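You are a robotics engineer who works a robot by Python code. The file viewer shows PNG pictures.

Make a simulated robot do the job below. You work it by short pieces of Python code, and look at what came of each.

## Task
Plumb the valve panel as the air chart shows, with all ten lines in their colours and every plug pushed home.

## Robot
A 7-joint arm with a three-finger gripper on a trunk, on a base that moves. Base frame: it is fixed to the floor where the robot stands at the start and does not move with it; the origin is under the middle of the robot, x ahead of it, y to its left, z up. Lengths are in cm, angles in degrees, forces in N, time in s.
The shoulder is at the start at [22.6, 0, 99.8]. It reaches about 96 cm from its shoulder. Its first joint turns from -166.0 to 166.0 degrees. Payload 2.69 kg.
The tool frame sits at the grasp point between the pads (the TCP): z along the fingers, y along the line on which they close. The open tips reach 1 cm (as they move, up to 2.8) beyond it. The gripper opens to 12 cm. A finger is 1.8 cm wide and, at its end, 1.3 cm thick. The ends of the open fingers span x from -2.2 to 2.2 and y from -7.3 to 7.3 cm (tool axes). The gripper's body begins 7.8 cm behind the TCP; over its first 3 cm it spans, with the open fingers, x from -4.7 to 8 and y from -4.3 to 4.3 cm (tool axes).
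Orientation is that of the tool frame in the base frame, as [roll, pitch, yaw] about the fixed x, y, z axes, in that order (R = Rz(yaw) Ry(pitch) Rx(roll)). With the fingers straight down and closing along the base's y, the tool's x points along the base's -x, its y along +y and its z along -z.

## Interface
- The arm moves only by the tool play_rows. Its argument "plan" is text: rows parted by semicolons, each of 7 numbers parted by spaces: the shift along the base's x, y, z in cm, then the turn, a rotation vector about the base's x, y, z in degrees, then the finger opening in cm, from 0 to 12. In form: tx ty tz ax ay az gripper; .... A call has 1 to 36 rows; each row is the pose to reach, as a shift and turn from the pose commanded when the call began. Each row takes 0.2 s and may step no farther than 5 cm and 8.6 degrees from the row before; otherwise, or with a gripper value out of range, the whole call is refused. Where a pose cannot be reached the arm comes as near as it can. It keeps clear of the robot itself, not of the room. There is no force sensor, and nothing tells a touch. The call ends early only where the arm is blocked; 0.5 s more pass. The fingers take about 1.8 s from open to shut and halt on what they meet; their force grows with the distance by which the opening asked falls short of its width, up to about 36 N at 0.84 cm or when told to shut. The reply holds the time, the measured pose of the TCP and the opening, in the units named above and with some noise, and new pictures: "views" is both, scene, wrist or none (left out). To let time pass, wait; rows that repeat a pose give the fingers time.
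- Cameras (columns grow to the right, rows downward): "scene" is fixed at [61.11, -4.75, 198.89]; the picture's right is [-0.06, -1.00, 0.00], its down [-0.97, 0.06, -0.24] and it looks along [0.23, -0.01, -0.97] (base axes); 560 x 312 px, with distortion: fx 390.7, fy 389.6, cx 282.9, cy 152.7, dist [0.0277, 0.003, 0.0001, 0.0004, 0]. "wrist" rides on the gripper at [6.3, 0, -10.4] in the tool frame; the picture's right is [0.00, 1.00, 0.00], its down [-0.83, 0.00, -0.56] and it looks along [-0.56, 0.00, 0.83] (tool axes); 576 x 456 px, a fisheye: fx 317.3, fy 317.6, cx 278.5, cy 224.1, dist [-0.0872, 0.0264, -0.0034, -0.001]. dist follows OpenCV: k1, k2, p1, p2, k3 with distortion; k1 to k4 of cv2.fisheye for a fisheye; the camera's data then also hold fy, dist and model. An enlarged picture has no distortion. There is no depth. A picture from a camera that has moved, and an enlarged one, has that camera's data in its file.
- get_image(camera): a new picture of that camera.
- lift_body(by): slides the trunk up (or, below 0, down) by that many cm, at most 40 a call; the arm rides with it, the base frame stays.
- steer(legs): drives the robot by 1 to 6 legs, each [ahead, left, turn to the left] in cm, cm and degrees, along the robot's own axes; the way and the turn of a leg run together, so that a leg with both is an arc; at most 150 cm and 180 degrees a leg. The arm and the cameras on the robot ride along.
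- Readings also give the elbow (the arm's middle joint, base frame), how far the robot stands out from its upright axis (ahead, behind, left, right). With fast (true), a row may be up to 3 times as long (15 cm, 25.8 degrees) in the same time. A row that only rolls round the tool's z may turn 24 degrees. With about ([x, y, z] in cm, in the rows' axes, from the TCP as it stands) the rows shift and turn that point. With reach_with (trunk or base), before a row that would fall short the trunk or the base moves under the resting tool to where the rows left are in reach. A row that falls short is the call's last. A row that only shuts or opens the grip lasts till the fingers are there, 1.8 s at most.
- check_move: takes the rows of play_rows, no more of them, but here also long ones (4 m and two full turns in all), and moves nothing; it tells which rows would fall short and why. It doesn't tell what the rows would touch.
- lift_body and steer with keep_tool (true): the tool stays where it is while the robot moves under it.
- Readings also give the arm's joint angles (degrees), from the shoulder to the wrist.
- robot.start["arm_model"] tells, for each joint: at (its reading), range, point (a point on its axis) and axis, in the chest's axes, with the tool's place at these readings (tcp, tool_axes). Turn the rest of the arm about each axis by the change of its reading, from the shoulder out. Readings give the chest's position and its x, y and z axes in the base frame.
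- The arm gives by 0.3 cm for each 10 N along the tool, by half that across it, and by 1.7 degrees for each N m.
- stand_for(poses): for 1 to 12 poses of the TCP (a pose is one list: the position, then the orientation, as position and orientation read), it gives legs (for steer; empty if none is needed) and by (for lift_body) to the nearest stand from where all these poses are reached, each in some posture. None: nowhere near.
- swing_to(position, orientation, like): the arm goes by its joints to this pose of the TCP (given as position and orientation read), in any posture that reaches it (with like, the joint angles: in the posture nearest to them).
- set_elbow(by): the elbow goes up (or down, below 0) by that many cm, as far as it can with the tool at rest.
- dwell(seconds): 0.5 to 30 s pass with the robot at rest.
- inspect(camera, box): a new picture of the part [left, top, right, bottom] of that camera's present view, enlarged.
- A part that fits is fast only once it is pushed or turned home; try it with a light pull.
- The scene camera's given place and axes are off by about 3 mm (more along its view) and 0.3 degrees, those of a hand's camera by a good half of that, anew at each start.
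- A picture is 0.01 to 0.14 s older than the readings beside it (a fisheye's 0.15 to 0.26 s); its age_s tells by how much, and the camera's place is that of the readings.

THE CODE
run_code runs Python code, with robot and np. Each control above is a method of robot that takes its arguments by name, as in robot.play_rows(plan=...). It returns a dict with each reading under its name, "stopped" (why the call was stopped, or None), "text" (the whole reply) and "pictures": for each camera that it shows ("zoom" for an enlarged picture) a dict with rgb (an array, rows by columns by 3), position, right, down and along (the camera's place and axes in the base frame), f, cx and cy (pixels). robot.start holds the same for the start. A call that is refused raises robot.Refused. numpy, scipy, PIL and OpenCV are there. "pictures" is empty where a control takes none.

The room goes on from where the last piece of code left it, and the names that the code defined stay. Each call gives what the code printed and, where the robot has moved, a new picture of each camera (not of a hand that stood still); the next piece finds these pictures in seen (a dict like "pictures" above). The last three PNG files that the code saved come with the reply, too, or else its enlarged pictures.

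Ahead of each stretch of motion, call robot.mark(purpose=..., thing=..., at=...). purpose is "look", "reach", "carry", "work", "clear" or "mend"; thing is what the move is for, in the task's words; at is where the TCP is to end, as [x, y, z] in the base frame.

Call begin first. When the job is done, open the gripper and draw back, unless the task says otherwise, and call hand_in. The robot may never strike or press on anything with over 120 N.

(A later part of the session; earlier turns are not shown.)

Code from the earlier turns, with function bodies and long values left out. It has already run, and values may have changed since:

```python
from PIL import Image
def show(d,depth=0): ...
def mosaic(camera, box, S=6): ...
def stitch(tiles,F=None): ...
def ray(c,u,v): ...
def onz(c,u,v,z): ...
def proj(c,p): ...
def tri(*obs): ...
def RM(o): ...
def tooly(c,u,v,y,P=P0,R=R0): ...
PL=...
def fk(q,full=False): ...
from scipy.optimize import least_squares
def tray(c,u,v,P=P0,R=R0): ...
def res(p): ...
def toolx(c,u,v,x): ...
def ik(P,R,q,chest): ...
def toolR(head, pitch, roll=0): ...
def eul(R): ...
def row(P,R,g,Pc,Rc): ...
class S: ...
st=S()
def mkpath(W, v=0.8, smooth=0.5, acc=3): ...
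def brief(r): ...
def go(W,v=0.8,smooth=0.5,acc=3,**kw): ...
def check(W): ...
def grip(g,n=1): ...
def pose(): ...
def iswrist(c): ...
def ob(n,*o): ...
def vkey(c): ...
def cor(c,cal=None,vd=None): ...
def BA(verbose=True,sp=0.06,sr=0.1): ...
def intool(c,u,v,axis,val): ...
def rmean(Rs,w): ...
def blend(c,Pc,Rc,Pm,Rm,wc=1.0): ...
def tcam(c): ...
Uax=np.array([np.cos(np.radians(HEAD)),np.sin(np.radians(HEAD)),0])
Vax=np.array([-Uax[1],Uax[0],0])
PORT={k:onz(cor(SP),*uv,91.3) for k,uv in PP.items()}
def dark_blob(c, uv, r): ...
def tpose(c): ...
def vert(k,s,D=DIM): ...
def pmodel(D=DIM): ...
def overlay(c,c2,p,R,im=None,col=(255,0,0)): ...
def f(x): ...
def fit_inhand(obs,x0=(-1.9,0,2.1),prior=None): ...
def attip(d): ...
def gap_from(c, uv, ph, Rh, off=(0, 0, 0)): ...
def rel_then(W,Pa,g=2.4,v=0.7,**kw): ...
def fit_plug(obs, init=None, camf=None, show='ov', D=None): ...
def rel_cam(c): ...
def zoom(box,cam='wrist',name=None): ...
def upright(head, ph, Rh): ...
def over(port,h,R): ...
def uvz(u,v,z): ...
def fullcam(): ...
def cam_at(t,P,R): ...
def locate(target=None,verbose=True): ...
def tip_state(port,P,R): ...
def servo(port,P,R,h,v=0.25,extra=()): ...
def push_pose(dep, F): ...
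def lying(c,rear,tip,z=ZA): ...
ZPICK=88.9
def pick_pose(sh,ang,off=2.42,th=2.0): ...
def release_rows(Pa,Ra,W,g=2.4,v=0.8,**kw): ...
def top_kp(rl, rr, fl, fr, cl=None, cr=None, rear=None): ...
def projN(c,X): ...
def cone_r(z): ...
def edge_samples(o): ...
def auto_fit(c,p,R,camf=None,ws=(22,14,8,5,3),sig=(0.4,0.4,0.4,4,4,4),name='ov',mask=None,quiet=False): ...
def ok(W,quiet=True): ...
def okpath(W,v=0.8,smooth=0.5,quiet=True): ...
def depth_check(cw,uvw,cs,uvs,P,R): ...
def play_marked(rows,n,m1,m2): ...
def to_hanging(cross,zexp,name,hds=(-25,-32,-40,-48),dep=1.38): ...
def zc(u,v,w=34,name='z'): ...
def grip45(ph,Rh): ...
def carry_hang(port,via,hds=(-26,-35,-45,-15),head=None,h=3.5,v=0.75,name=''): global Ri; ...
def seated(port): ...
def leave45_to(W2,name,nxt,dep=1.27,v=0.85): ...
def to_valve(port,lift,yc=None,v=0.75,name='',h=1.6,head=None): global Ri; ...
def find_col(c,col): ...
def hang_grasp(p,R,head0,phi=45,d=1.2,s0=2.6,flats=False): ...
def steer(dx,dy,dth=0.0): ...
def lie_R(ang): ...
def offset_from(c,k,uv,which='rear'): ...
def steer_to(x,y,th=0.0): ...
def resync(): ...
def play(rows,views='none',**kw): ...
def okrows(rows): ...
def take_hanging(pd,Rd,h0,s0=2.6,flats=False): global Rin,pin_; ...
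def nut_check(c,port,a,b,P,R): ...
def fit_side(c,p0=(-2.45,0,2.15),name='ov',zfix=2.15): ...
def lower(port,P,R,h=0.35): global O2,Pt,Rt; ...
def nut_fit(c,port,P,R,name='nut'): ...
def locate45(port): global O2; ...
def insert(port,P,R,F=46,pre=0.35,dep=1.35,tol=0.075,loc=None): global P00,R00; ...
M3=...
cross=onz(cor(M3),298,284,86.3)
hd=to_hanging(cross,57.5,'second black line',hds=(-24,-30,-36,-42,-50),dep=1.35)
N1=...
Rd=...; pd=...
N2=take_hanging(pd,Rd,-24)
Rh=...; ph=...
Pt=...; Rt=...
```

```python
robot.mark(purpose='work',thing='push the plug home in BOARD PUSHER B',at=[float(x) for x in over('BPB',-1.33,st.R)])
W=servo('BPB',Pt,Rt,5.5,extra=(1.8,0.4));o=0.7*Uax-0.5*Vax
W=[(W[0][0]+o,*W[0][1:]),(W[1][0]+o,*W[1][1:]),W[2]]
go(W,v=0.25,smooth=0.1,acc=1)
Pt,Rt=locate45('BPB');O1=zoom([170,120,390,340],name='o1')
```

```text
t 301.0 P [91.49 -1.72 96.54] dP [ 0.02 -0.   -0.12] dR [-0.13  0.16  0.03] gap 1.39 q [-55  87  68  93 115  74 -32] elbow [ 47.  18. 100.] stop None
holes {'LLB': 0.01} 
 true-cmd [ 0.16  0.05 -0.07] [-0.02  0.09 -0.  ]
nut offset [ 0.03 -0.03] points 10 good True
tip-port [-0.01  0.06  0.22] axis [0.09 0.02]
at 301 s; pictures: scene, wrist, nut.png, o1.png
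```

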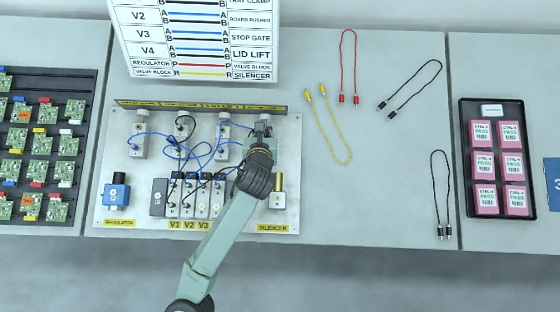

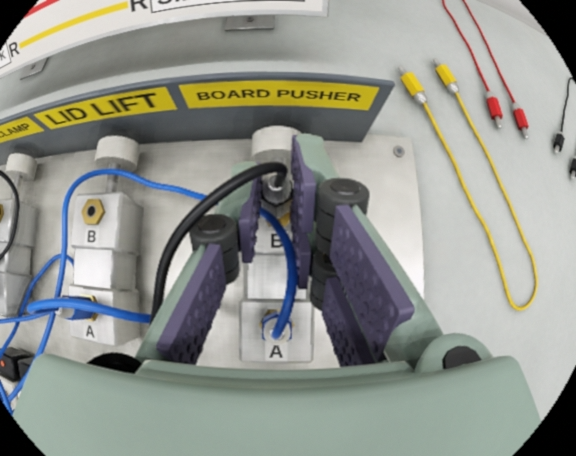

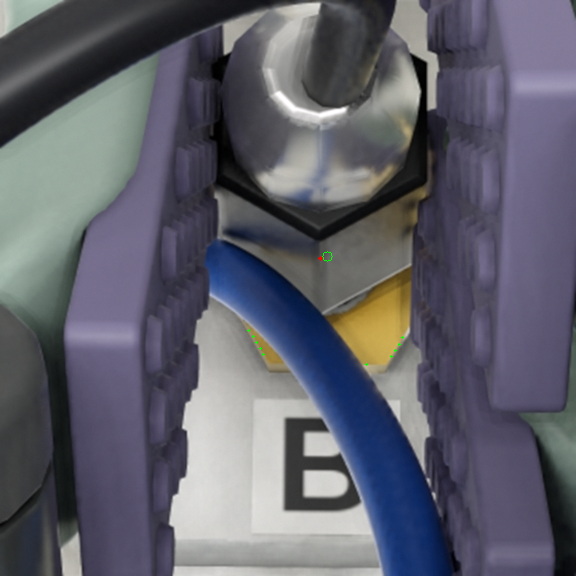

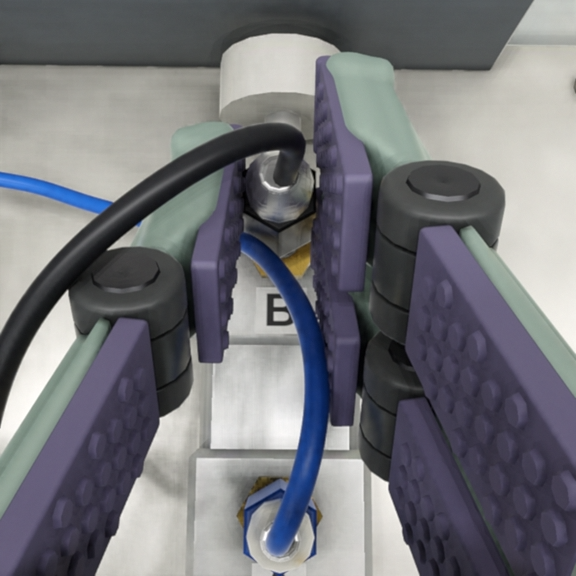

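```python
if insert('BPB',Pt,Rt,loc=locate45,F=44): seated('BPB')
O3=zoom([237,175,307,255],name='o3')
SL=stitch(mosaic('scene',[290,25,470,250]));Image.fromarray(SL['rgb']).save('lines.png')
```

```text
t 302.1 P [91.42 -1.73 95.92] dP [-0.12  0.05  0.26] dR [-0.08 -0.    0.1 ] gap 1.39 q [-55  87  69  93 116  73 -32] elbow [46. 18. 99.] stop None
depth by readings 0.49
t 303.3 P [91.44 -1.82 95.13] dP [-0.37 -0.01  1.03] dR [ 0.12 -0.74  0.18] gap 1.39 q [-55  86  69  94 116  73 -32] elbow [46. 18. 99.] stop None
holes {'LLB': 0.01} 
 true-cmd [-0.15  0.21  0.88] [ 0.14 -0.54  0.08]
tip-port [ 0.03  0.12 -1.4 ] axis [ 0.33 -0.25]
shoulder in tool if seated [-1.75  0.13  3.37] fit [-1.79  0.02  3.44]
at 303 s; pictures: scene, wrist, o3.png, lines.png
```

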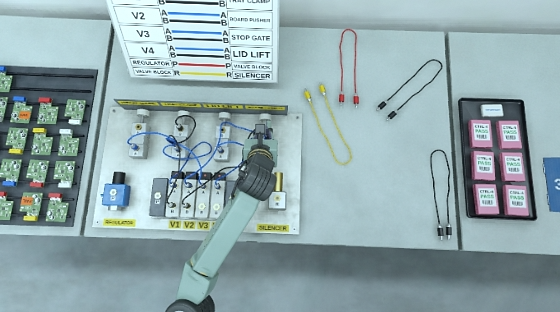

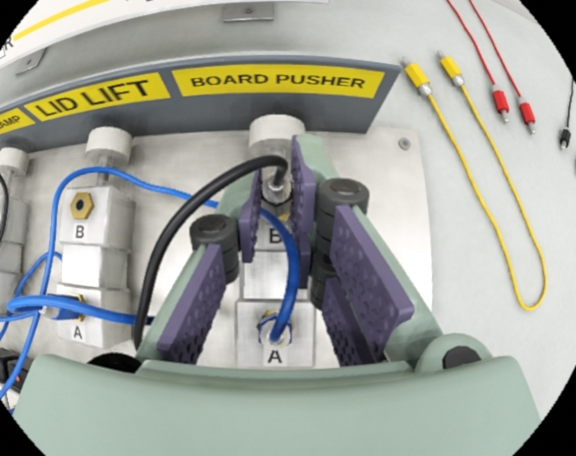

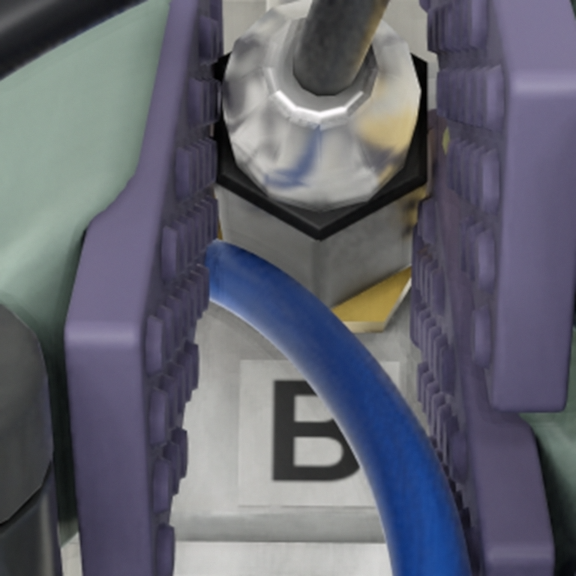

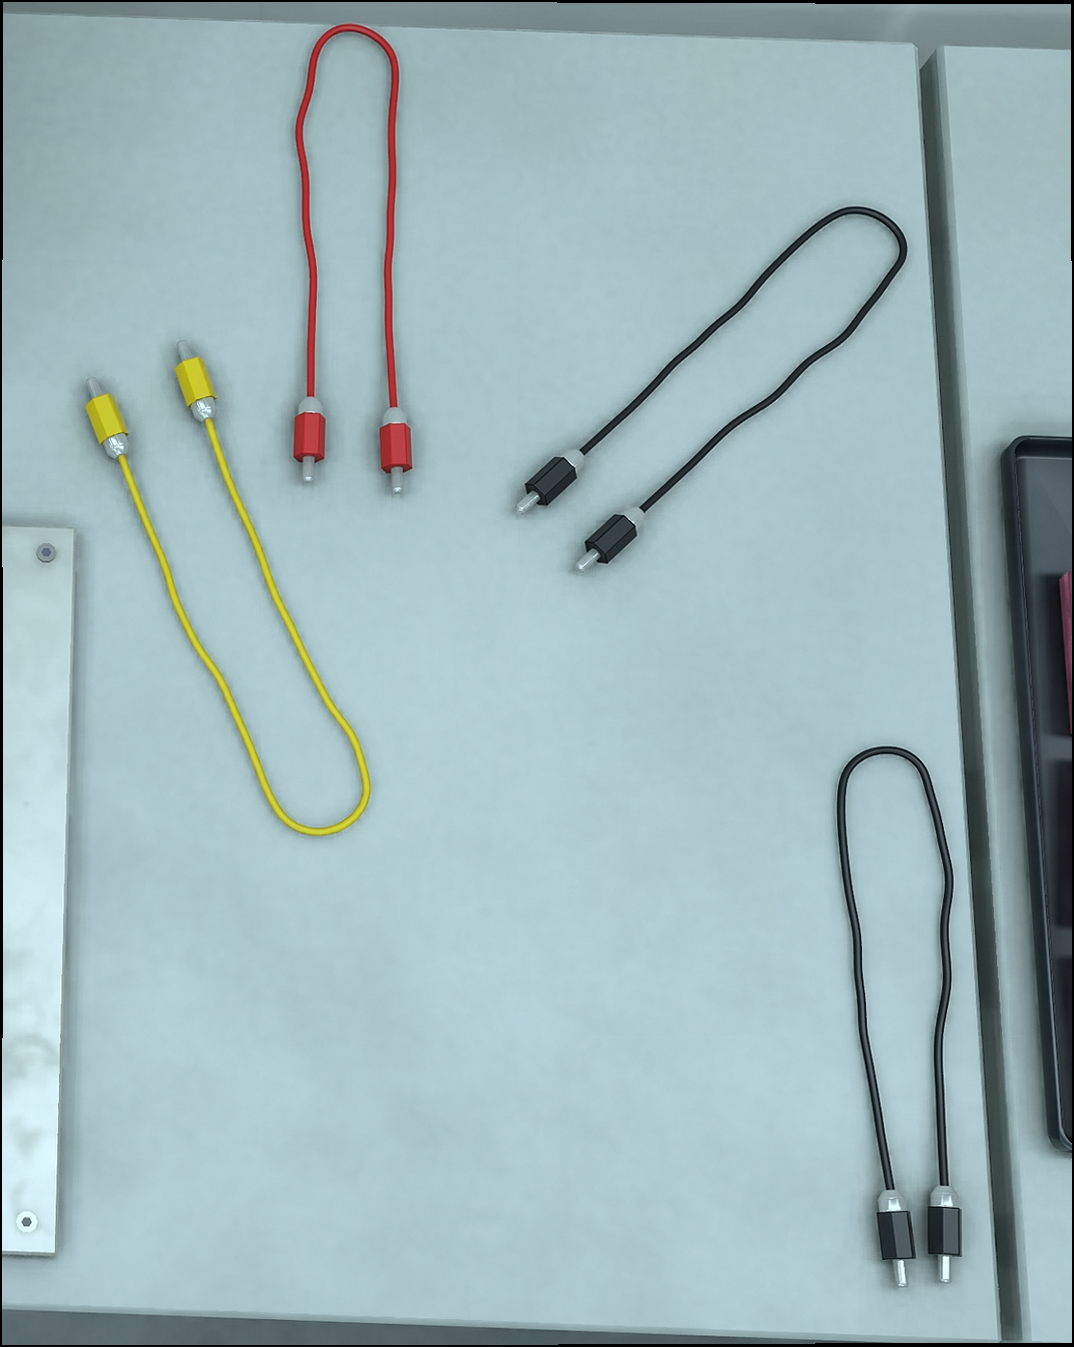

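```python
PL['k3a']=((890,1190),(902,1286));PL['ra']=((311,397),(307,483));PL['rb']=((394,406),(397,493));PL['ya']=((208,420),(180,341));PL['yb']=((121,458),(91,377))
sh,ang,_=lying(SL,*PL['k3b']);Pk,Rk=pick_pose(sh,ang,off=2.38);print(Pk,ang)
def tl(x,y,dz=0): return Pk+x*np.r_[Rk[:2,0],0]+y*np.r_[Rk[:2,1],0]+[0,0,dz]
W2=[([76,-26,108],toolR(-8,75),2.4),(tl(2.1,0,11),Rk,2.2),(tl(2.1,0.3,4),Rk,2.2),(tl(2.1,0.3,0.1),Rk,2.2)]
if leave45_to(W2,'second black line, plug in BOARD PUSHER B','third black line, first plug',dep=1.33,v=0.8):
    J3=zoom([195,110,365,280],name='j3')
```

```text
[ 63.21 -51.96  88.9 ] 171.540059371307
every row is in reach
t 304.3 P [91.36 -1.87 95.1 ] dP [-0.12 -0.09 -0.01] dR [0.22 0.03 0.18] gap 2.39 q [-55  86  69  94 116  73 -32] elbow [46. 18. 99.] stop None
t 309.4 P [ 65.14 -52.64  88.99] dP [-0.1  -0.07 -0.01] dR [ 0.17 -0.23  0.15] gap 2.24 q [  8 100  84  72  81  99 -73] elbow [ 57. -18. 106.] stop None
at 309 s; pictures: scene, wrist, j3.png
```

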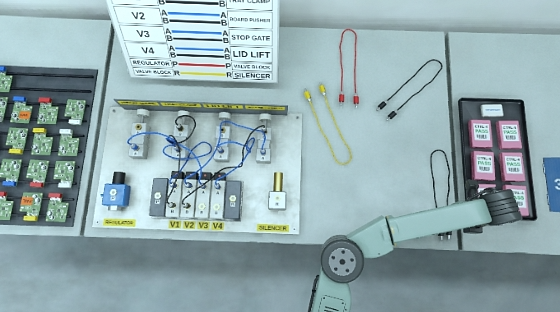

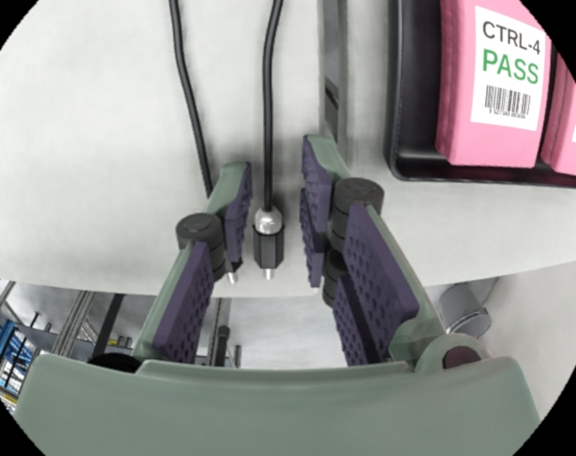

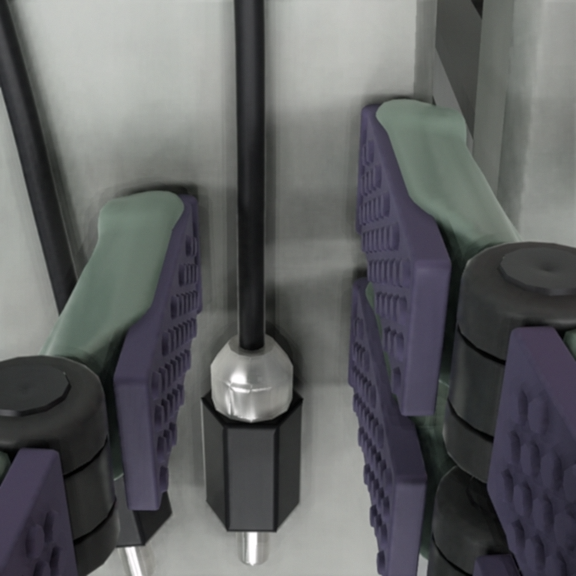

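```python
play([(tl(2.1,0.0,0.1),Rk,3.2),(tl(2.1,-0.5,0.1),Rk,4.2),(tl(2.1,-1.0,0.1),Rk,5.0),(tl(2.1,-1.1,0.1),Rk,5.0),(tl(2.1,-1.1,0.1),Rk,5.0),(tl(2.1,-0.5,0.1),Rk,3.7),(tl(2.0,0,0.1),Rk,2.5),(tl(2.0,0,0.1),Rk,2.5)])
J3=zoom([175,130,345,300],name='j3');J5=zoom([415,195,465,245],cam='scene',name='j5')
```

```text
t 311.2 P [ 65.14 -52.33  89.  ] dP [-0.05 -0.07  0.  ] dR [ 0.06 -0.31  0.26] gap 2.44 q [  7 100  84  73  80  99 -74] elbow [ 57. -18. 107.] stop None
at 311 s; pictures: scene, wrist, j3.png, j5.png
```

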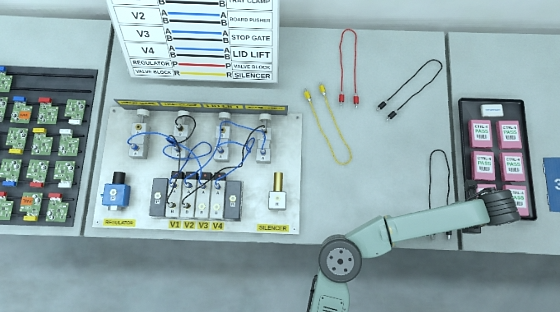

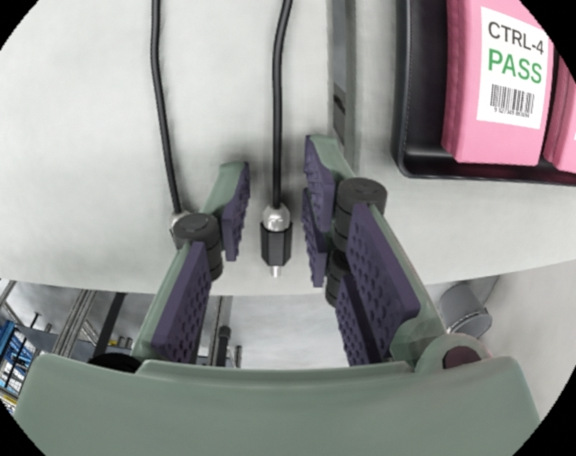

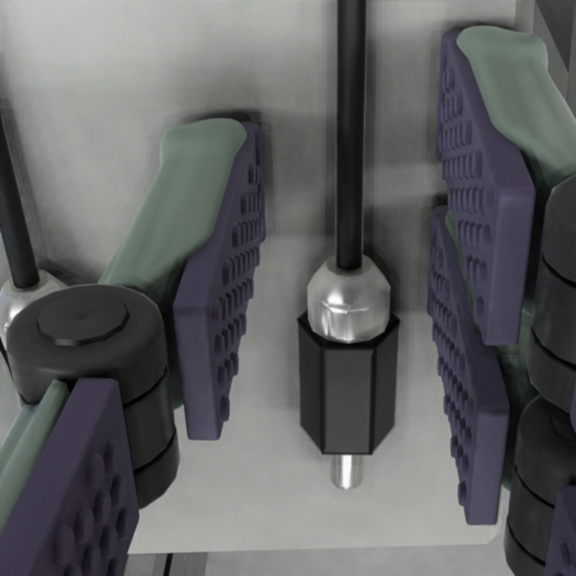

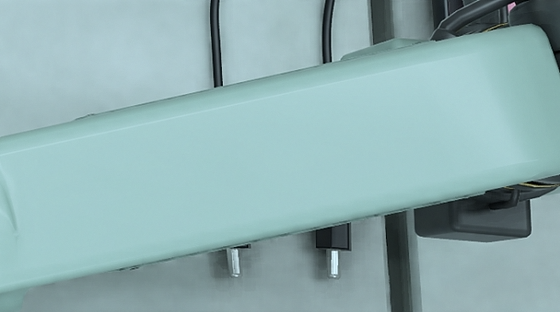

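```python
p_,R_=fit_side(J3,(-4.55,0,2.45),name=None,zfix=2.22)
d=st.R@np.array([p_[0]+2.42,p_[1],0]);Pg=st.P+[d[0],d[1],0];Pg[2]=ZPICK
rows=mkpath([(Pg,st.R,2.5)],v=0.2,acc=1);play(rows)
J3=zoom([215,110,365,260],name='j3');p_,R_=fit_side(J3,name=None)
if abs(p_[0]+2.45)<0.2 and abs(p_[1])<0.4:
    grip(0.0)
    J4=zoom([215,110,365,260]);ph,Rh=fit_side(J4,name=None)
    lift=[(st.P+[0,0,6],st.R,0),([59,-49,115],toolR(-22,56),0),([52,-38,132],toolR(-35,33,8),0)]
    if to_valve('V3B',lift,name='third black line',v=0.7,yc=4):
        L1=zoom([215,110,365,290],name='l1');L2=zoom([165,150,275,255],cam='scene',name='l2')
        ph,Rh=fit_side(L1,ph,name=None)
```

```text
fit [-4.62  0.01  2.54] axis [57.27  0.32  1.71] n 108 inl 102 med 0.33
side fit [-4.34  0.01  2.2 ] [57.3   0.32  0.08]
t 312.1 P [ 63.25 -52.05  88.87] dP [-0.04 -0.07 -0.03] dR [-0.07 -0.49  0.16] gap 2.44 q [  6 100  84  77  80  98 -77] elbow [ 57. -17. 107.] stop None
fit [-2.89 -0.05  2.32] axis [57.29  0.47  1.09] n 91 inl 90 med 0.29
side fit [-2.76 -0.05  2.13] [57.3   0.47 -0.14]
at 312 s; pictures: scene, wrist, j3.png
```

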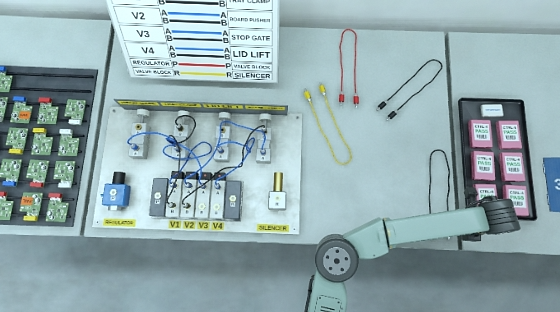

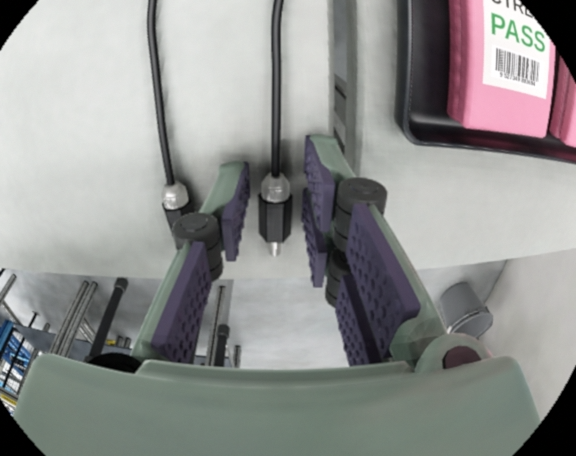

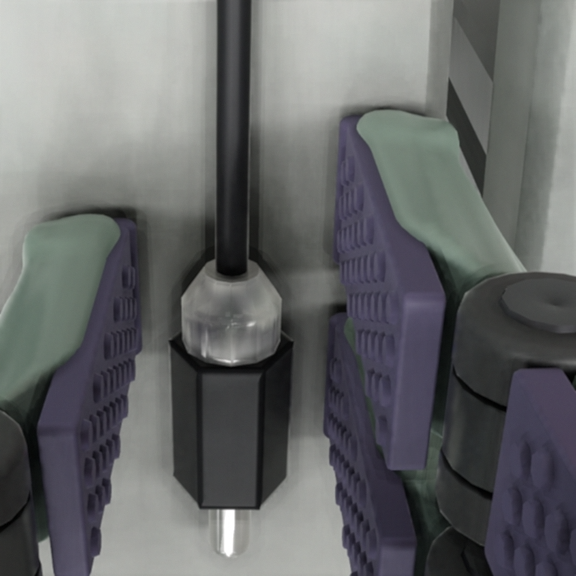

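```python
d=st.R@np.array([-0.3,-0.03,0]);Pg=st.P+[d[0],d[1],0.06]
play([(Pg,st.R,2.5),(Pg,st.R,2.5),(Pg,st.R,0.0)])
J4=zoom([215,110,365,260]);ph,Rh=fit_side(J4,name=None)
if abs(ph[0]+2.45)<0.2:
    lift=[(st.P+[0,0,6],st.R,0),([59,-49,115],toolR(-22,56),0),([52,-38,132],toolR(-35,33,8),0)]
    if to_valve('V3B',lift,name='third black line',v=0.7,yc=4):
        L1=zoom([215,110,365,290],name='l1');L2=zoom([165,150,275,255],cam='scene',name='l2')
        ph,Rh=fit_side(L1,ph,name=None)
```

```text
t 313.6 P [ 63.   -52.1   88.96] dP [ 0.   -0.19 -0.  ] dR [ 0.08 -0.11  0.16] gap 1.58 q [  6 100  84  78  80  98 -77] elbow [ 57. -17. 107.] stop None
fit [-2.35  0.    2.32] axis [57.3   0.62  0.05] n 102 inl 93 med 0.57
side fit [-2.24  0.    2.14] [57.29  0.62 -0.5 ]
at 314 s; pictures: scene, wrist, 781_zoom.png
```

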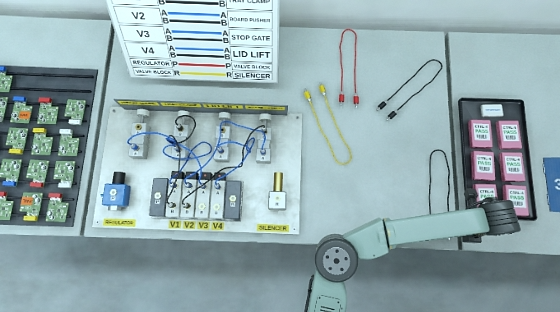

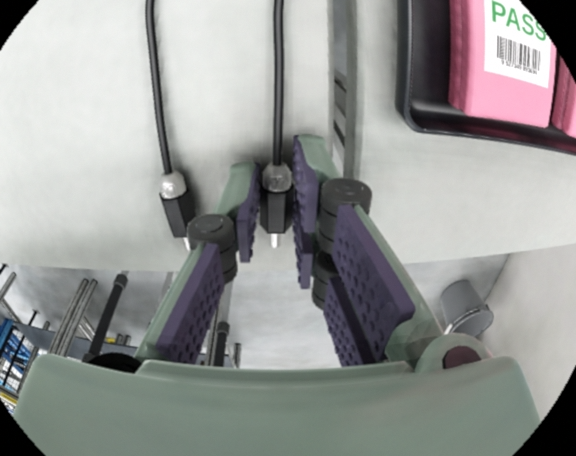

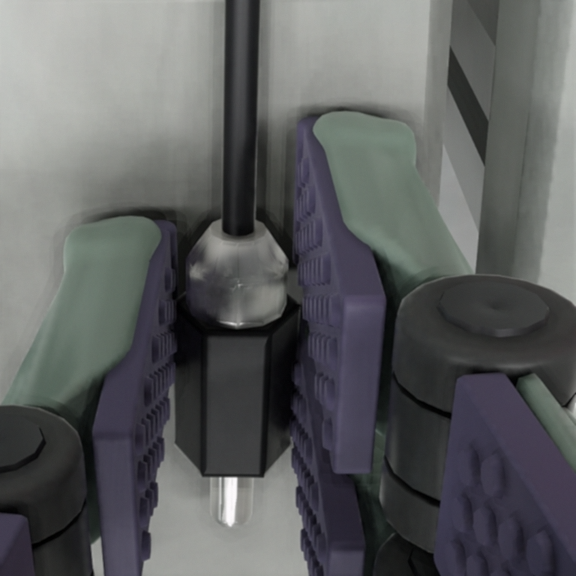

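```python
robot.mark(purpose='mend',thing='third black line, shift the grip',at=[float(x) for x in st.P])
d=st.R@np.array([0.24,0,0]);Pg=st.P+[d[0],d[1],0.0]
play([(st.P,st.R,2.0),(Pg,st.R,2.0),(Pg,st.R,2.0),(Pg,st.R,0.0)])
J4=zoom([215,110,365,260],name='j4');ph,Rh=fit_side(J4,name=None)
if -2.65<ph[0]<-2.3:
    lift=[(st.P+[0,0,6],st.R,0),([59,-49,115],toolR(-22,56),0),([52,-38,132],toolR(-35,33,8),0)]
    if to_valve('V3B',lift,name='third black line',v=0.7,yc=4):
        L1=zoom([215,110,365,290],name='l1');L2=zoom([165,150,275,255],cam='scene',name='l2')
        ph,Rh=fit_side(L1,ph,name=None)
```

```text
t 315.8 P [ 63.23 -52.01  88.83] dP [-0.01 -0.07 -0.13] dR [ 0.08 -0.11  0.06] gap 1.58 q [  6 100  84  77  80  98 -77] elbow [ 58. -17. 107.] stop None
fit [-2.66 -0.    2.32] axis [57.29  0.89  0.13] n 98 inl 90 med 0.38
side fit [-2.54 -0.    2.14] [57.29  0.89 -0.47]
every row is in reach
t 320.8 P [ 52.32 -16.37 131.54] dP [-0.14 -0.07  0.04] dR [0.36 0.02 0.18] gap 1.58 q [-60 112  13 115  75 100 -36] elbow [ 40.  18. 117.] stop None
t 326.1 P [70.24 16.63 96.73] dP [-0.08  0.11 -0.11] dR [-0.13 -0.04  0.45] gap 1.58 q [-82  24  36 129 118  62  18] elbow [27.  7. 69.] stop None
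fit [-2.68 -0.    2.29] axis [57.27  0.79  1.81] n 110 inl 110 med 0.09
side fit [-2.56 -0.    2.13] [57.29  0.79  0.11]
at 328 s; pictures: scene, wrist, j4.png, l1.png, l2.png
```

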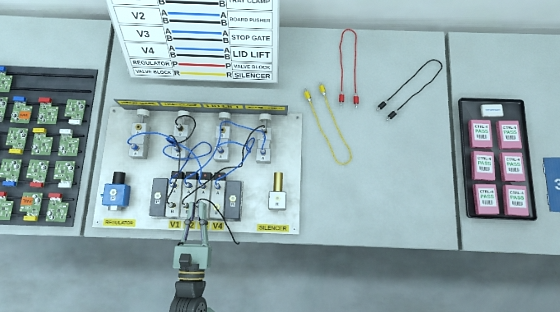

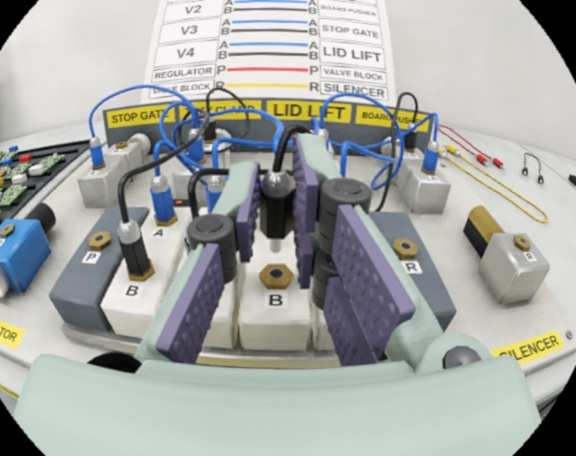

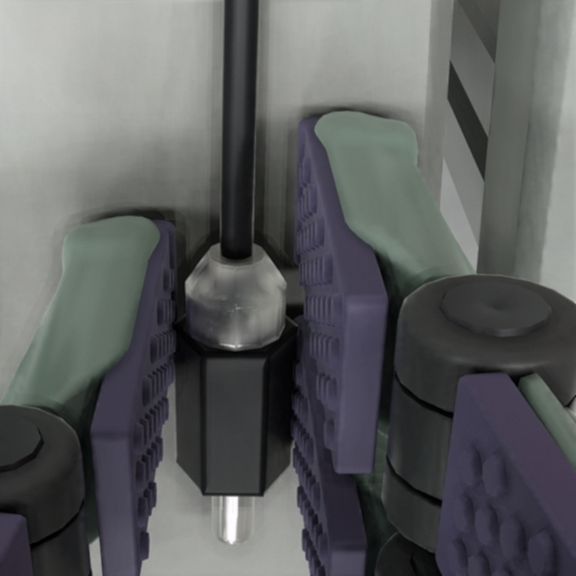

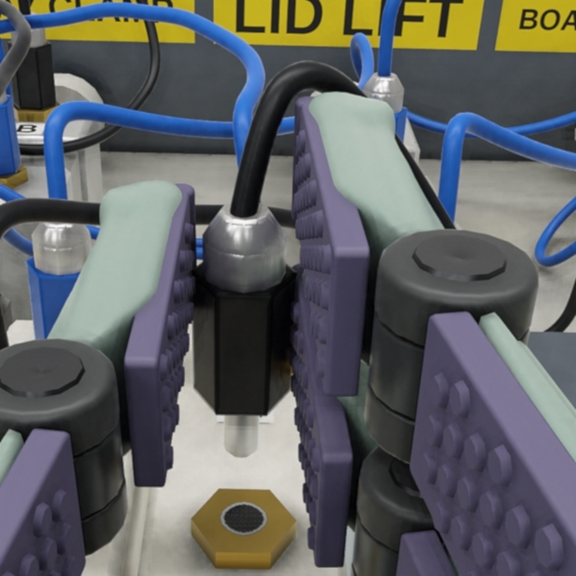

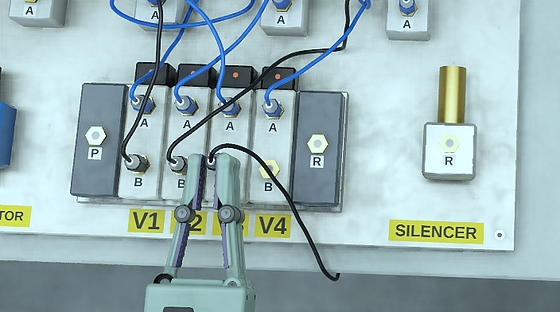

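```python
ph,Rh=fit_side(L1,ph,name=None,zfix=2.2)
Pt,Rt=locate('V3B');tip_state('V3B',Pt,Rt)
if insert('V3B',Pt,Rt,F=44):
    M3=zoom([165,165,275,255],cam='scene',name='m3');M4=zoom([380,110,440,170],name='m4');M1=zoom([235,195,320,290],name='m1')
```

```text
fit [-2.67 -0.    2.28] axis [57.27  0.82  1.78] n 109 inl 109 med 0.11
side fit [-2.59 -0.    2.18] [57.29  0.82  0.1 ]
holes {'SGB': 0.02, 'P': 0.03, 'V3B': 0.0, 'R': 0.01, 'SIL': 0.02} 
 true-cmd [-0.    0.08 -0.08] [-0.1   0.01  0.2 ]
tip-port [0.02 0.08 1.48] axis [0.59 0.12]
t 330.2 P [70.27 16.29 95.72] dP [ 0.02 -0.15  0.03] dR [-0.28  0.03  0.35] gap 1.58 q [-83  22  37 129 118  61  21] elbow [27.  6. 68.] stop None
holes {'SGB': 0.01, 'P': 0.03, 'V3B': 0.0, 'R': 0.01, 'SIL': 0.02} 
 true-cmd [ 0.05  0.04 -0.02] [-0.23  0.11  0.18]
tip-port [ 0.04 -0.05  0.41] axis [0.1  0.13]
t 331.6 P [70.24 16.53 94.54] dP [ 0.03  0.04 -0.02] dR [-0.28 -0.5   0.25] gap 1.58 q [-83  20  37 129 117  61  23] elbow [27.  5. 68.] stop None
depth by readings 0.63
t 332.9 P [70.35 16.36 93.88] dP [ 0.14 -0.13  0.61] dR [ 0.05 -1.69  0.25] gap 1.58 q [-84  19  37 128 117  61  25] elbow [26.  5. 67.] stop None
at 333 s; pictures: scene, wrist, m3.png, m4.png, m1.png
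```

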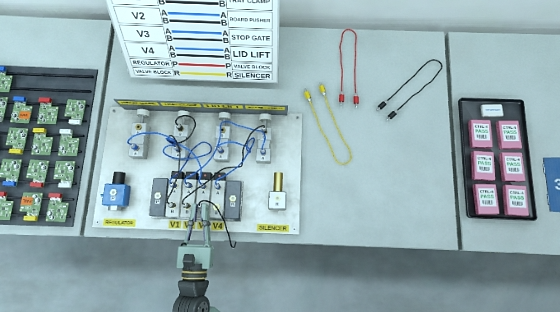

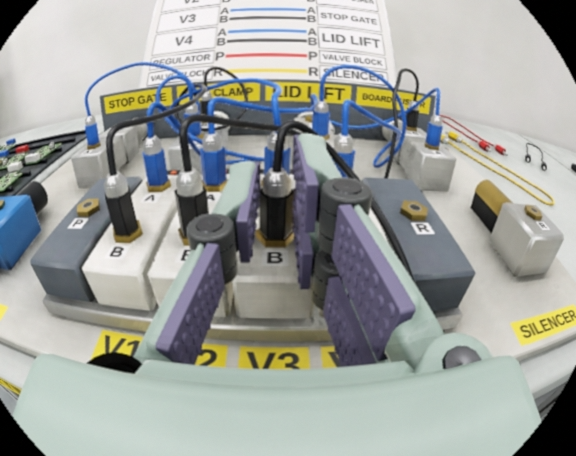

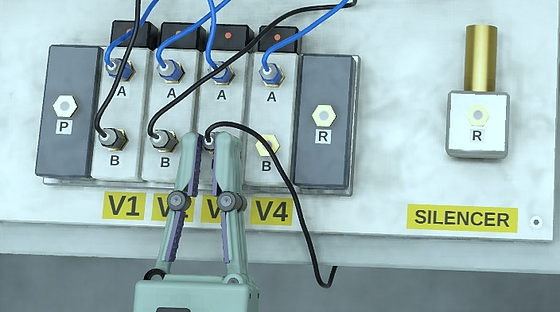

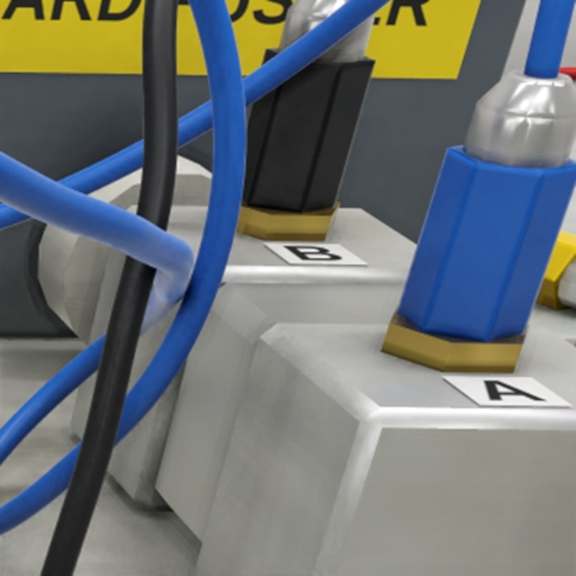

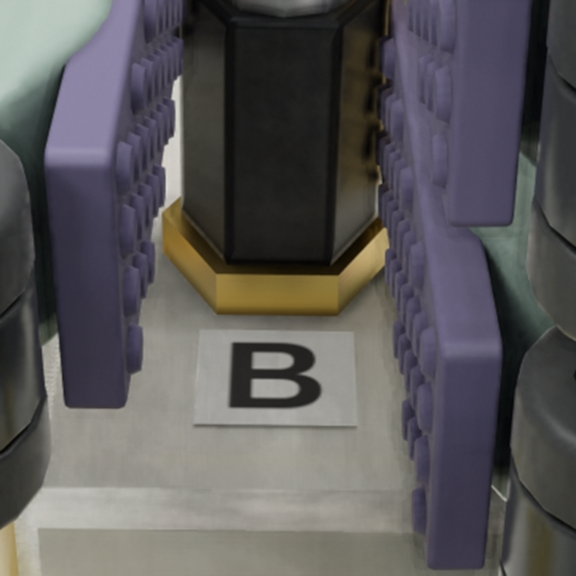

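```python
cross=onz(cor(M3),326,284,86.3);cross[0]+=1.4;print(cross)
hd=to_hanging(cross,57.8,'third black line',hds=(-28,-34,-40,-46,-52),dep=1.35)
if hd is not None:
    u,v=find_col(fullcam(),'black');print(u,v);N1=zc(u,v-6,name='n1')
```

```text
[62.5  8.6 86.3]
heading -28
t 333.9 P [70.36 16.38 93.89] dP [ 0.15 -0.11 -0.04] dR [-0.08  0.04  0.45] gap 2.45 q [-83  19  37 129 117  61  24] elbow [26.  5. 67.] stop None
t 337.5 P [58.   11.59 64.33] dP [ 0.13 -0.11 -0.17] dR [ 0.25 -0.13  0.18] gap 3.39 q [-142   16   96  124  122   95   51] elbow [17. -1. 65.] stop None
272.1085271317829 132.16666666666666
at 338 s; pictures: scene, wrist, n1.png
```

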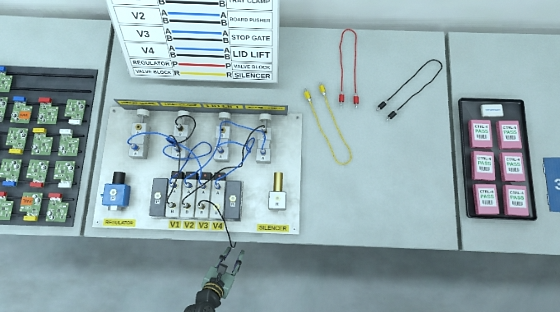

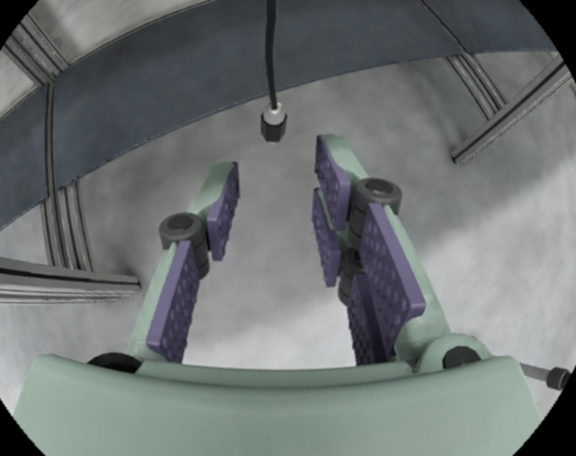

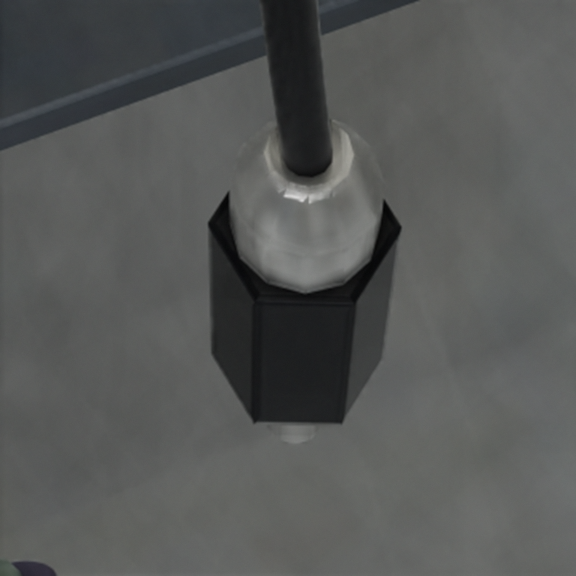

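```python
pd,Rd=fit_plug([(N1,[(0,1,208,224),(1,1,255,301),(2,1,355,303),(3,1,401,229),(0,0,211,352),(1,0,253,422),(2,0,342,423),(3,0,384,355),('rear',309,155)])],camf=rel_cam,show=None)
N2=take_hanging(pd,Rd,-28)
```

```text
shoulder [63.79  8.83 58.13] +- [0.03 0.02 0.07] axis [-1.77 -1.68 57.25] +-0.3 res [-0.  -1.   1.1  0.7 -1.4  0.7  0.5 -1.8  0.4 -0.3  1.2  0.3 -1.2  0.9 -0.4 -0.  -0.1  0.7]
heading -28
every row is in reach
t 339.9 P [62.65  9.2  61.71] dP [-0.02 -0.05 -0.13] dR [0.05 0.25 0.31] gap 1.6 q [-141   13  102  120  129   88   52] elbow [19. -2. 65.] stop None
at 340 s; pictures: scene, wrist, inhand.png
```

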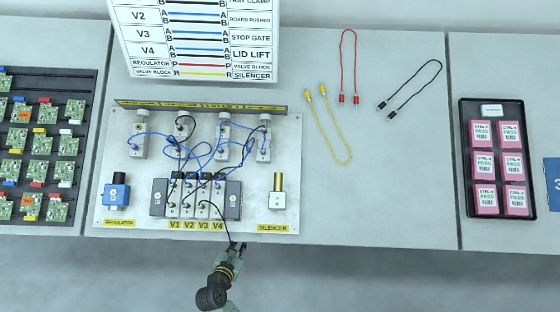

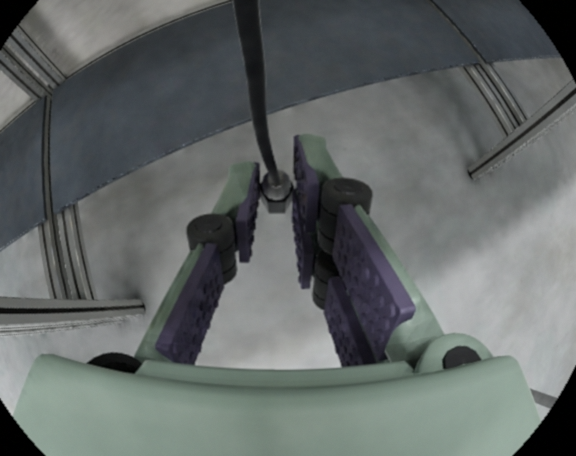

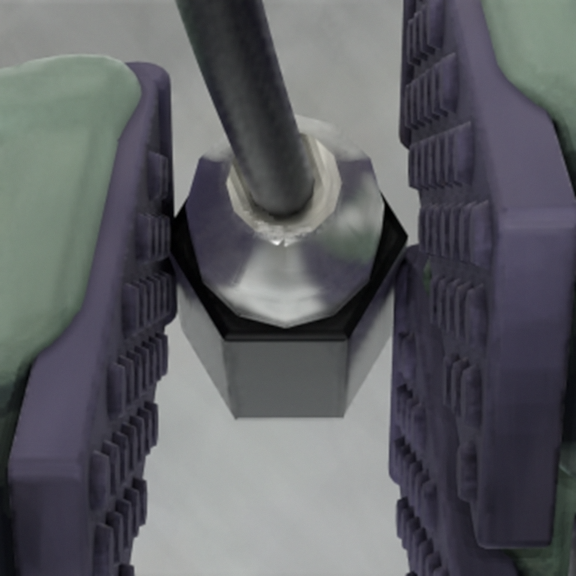

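```python
ph,Rh=fit_plug([(N2,[(0,1,168,236),(1,1,224,340),(2,1,347,340),(3,1,408,236),(0,0,182,329),(1,0,235,418),(2,0,343,417),(3,0,394,326),('rear',284,186)])],camf=tcam,show=None);grip45(ph,Rh)
if carry_hang('SGB',[(-2,-8,119),(9,0,115),(15,9,107)],hds=(-33,-40,-48,-26),name='third black line',h=5,head=22):
    Pt,Rt=locate('SGB');tip_state('SGB',Pt,Rt)
    O1=zoom([170,120,390,340],name='o1');O4=zoom([100,100,240,215],cam='scene',name='o4');O2=zoom([247,165,307,225],name='o2')
```

```text
shoulder [-1.72  0.04  3.59] +- [0.03 0.   0.04] axis [ 40.47  -0.37 -40.56] +-0.2 res [-3.6  1.5  0.9 -0.6  0.9 -1.   0.1  0.7  1.2 -0.7  0.6 -0.9 -1.1 -0.3  0.   1.6  0.9 -0.3]
s0 2.43 d 0.93  finger corner above shoulder 0.22
every row is in reach
t 347.1 P [ 94.96  33.34 101.43] dP [-0.09 -0.21 -0.01] dR [0.17 0.1  0.24] gap 1.6 q [-53  97  66  42 112  66 -10] elbow [ 47.  17. 106.] stop None
holes {'SGB': 0.0, 'LLB': 0.01} 
 true-cmd [-0.04 -0.12 -0.03] [0.17 0.04 0.16]
tip-port [-0.05 -0.1   4.97] axis [ 0.04 -0.17]
at 347 s; pictures: scene, wrist, o1.png, o4.png, o2.png
```

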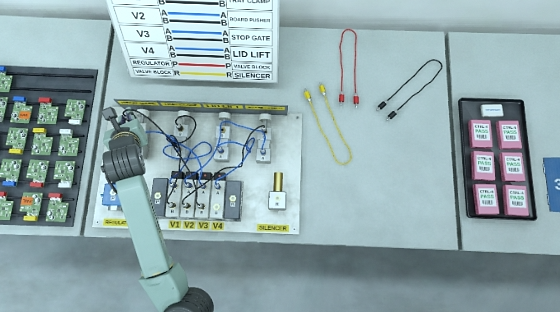

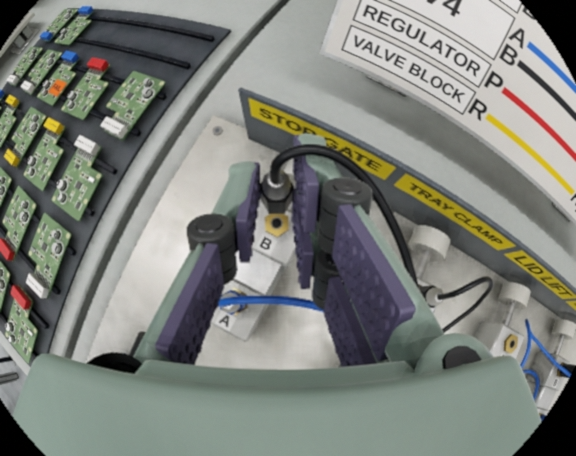

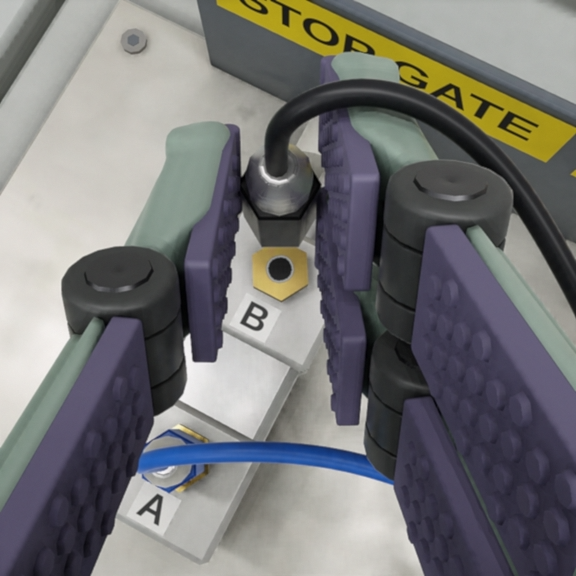

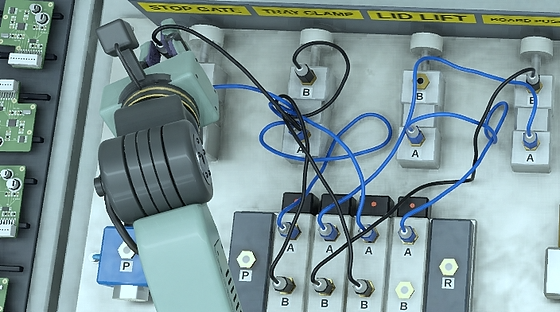

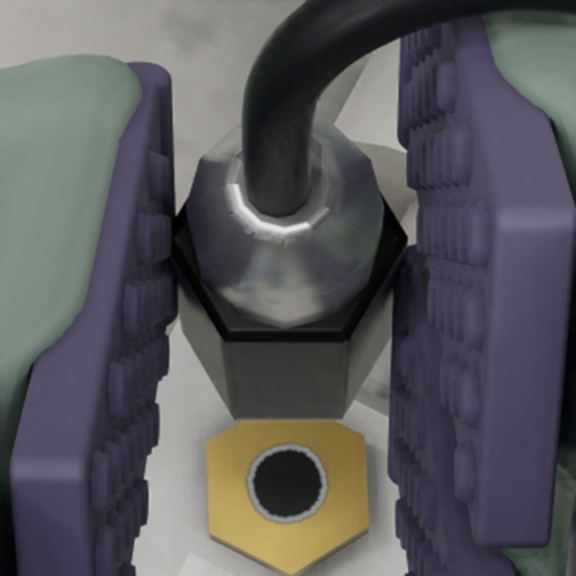

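```python
if insert('SGB',Pt,Rt,loc=locate45,F=44): seated('SGB')
O3=zoom([237,175,307,255],name='o3')
```

```text
t 348.7 P [95.07 33.48 96.74] dP [-0.03 -0.17 -0.08] dR [0.17 0.1  0.24] gap 1.6 q [-55  93  68  46 114  64 -13] elbow [ 46.  18. 103.] stop None
holes {'LLB': 0.0} 
 true-cmd [ 0.05 -0.06 -0.04] [0.15 0.04 0.17]
nut offset [ 0.04 -0.07] points 16 good True
tip-port [0.06 0.12 0.34] axis [ 0.04 -0.15]
t 349.5 P [95.05 33.55 96.75] dP [ 0.01  0.02 -0.08] dR [0.17 0.1  0.24] gap 1.6 q [-55  92  68  47 114  64 -13] elbow [ 46.  18. 103.] stop None
holes {'LLB': 0.0} 
 true-cmd [-0.01  0.01 -0.05] [0.1  0.09 0.16]
nut offset [0.01 0.02] points 39 good True
tip-port [-0.05 -0.01  0.34] axis [ 0.09 -0.1 ]
t 350.4 P [95.03 33.29 95.94] dP [-0.11 -0.27  0.23] dR [ 0.13 -0.21  0.1 ] gap 1.6 q [-56  92  68  47 114  63 -13] elbow [ 46.  18. 103.] stop None
depth by readings 0.48
t 351.6 P [95.18 33.46 95.26] dP [-0.21 -0.21  1.11] dR [ 0.45 -0.85 -0.23] gap 1.6 q [-55  91  69  46 114  62 -12] elbow [ 46.  18. 103.] stop None
holes {} 
 true-cmd [-0.14 -0.1   0.78] [ 0.32 -0.55 -0.1 ]
tip-port [ 0.17  0.01 -1.51] axis [0.37 0.03]
shoulder in tool if seated [-1.71 -0.01  3.34] fit [-1.72  0.04  3.59]
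at 352 s; pictures: scene, wrist, nut.png, o3.png
```

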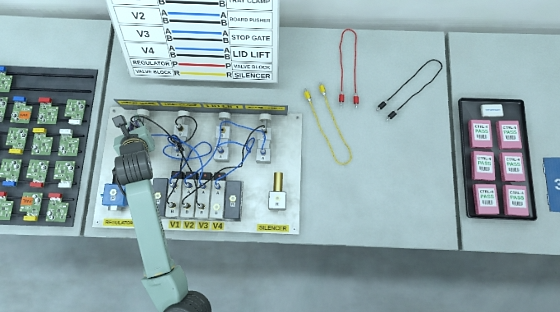

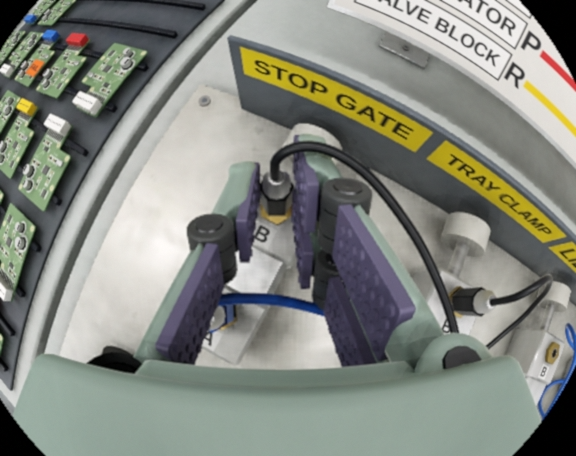

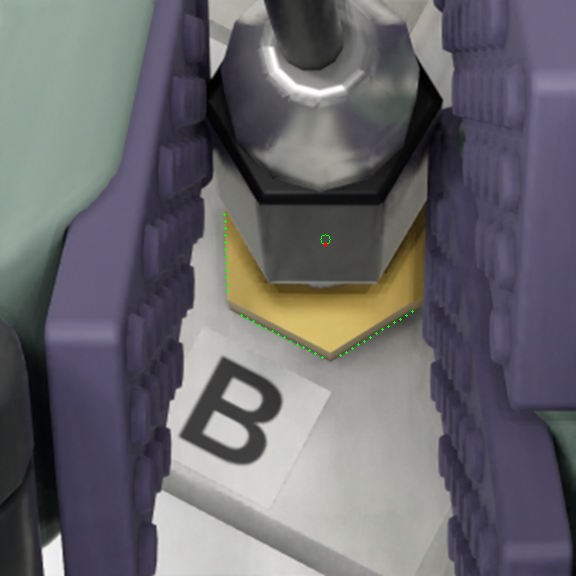

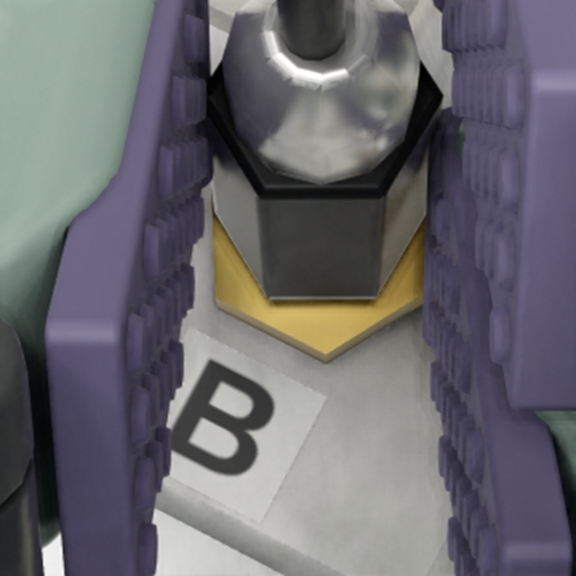

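```python
O5=zoom([247,165,307,225],name='o5');O6=zoom([110,105,160,150],cam='scene',name='o6')
p5,R5=fit_plug([(O3,[(0,1,205,95),(1,1,259,197),(2,1,384,197),(3,1,443,95),(0,0,214,207),(1,0,268,299),(2,0,375,299),('rear',320,30)])],(ph,Rh),camf=tcam,show='ov');grip45(p5,R5)
Pm,Rm=pose();Rm=rmean([Rm,O3['Rg']],[1,1]);t=tcam(O3)
# nut corners: near, left, seen in the tool frame
def nutfit(c,pts,Rm):
    t=tcam(c);f=lambda x:np.ravel([proj(t,x+Rm.T@(0.955*(np.cos(np.radians(a))*Uax+np.sin(np.radians(a))*Vax)))-uv for a,uv in pts])
    s=least_squares(f,[-1.8,0,3.5]);return s.x,s.fun
print(nutfit(O3,[(210,(326,355)),(150,(217,302))],Rm))
print('plug axis in world',Rm@R5[:,2]*57.3,'shoulder by readings',(Pm+O3['Pg'])/2+Rm@p5-PORT['SGB'],O3['Pg'],Pm)
```

```text
shoulder [-1.8   0.03  3.44] +- [0.03 0.   0.04] axis [ 43.6    0.1  -37.18] +-0.2 res [-5.1  0.   0.6 -1.8 -0.5 -1.1  1.3  1.5  1.8  2.5 -0.3 -1.5 -0.1 -0.9  2.3  1.3]
s0 2.36 d 0.89  finger corner above shoulder 0.11
(array([-2.49,  0.01,  4.22]), array([-0.41,  0.82,  0.42, -0.82]))
plug axis in world [ 4.55  1.12 57.11] shoulder by readings [-0.02 -0.07  0.27] [95.2  33.58 95.39] [95.18 33.46 95.26]
at 352 s; pictures: o5.png, o6.png, ov.png
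```

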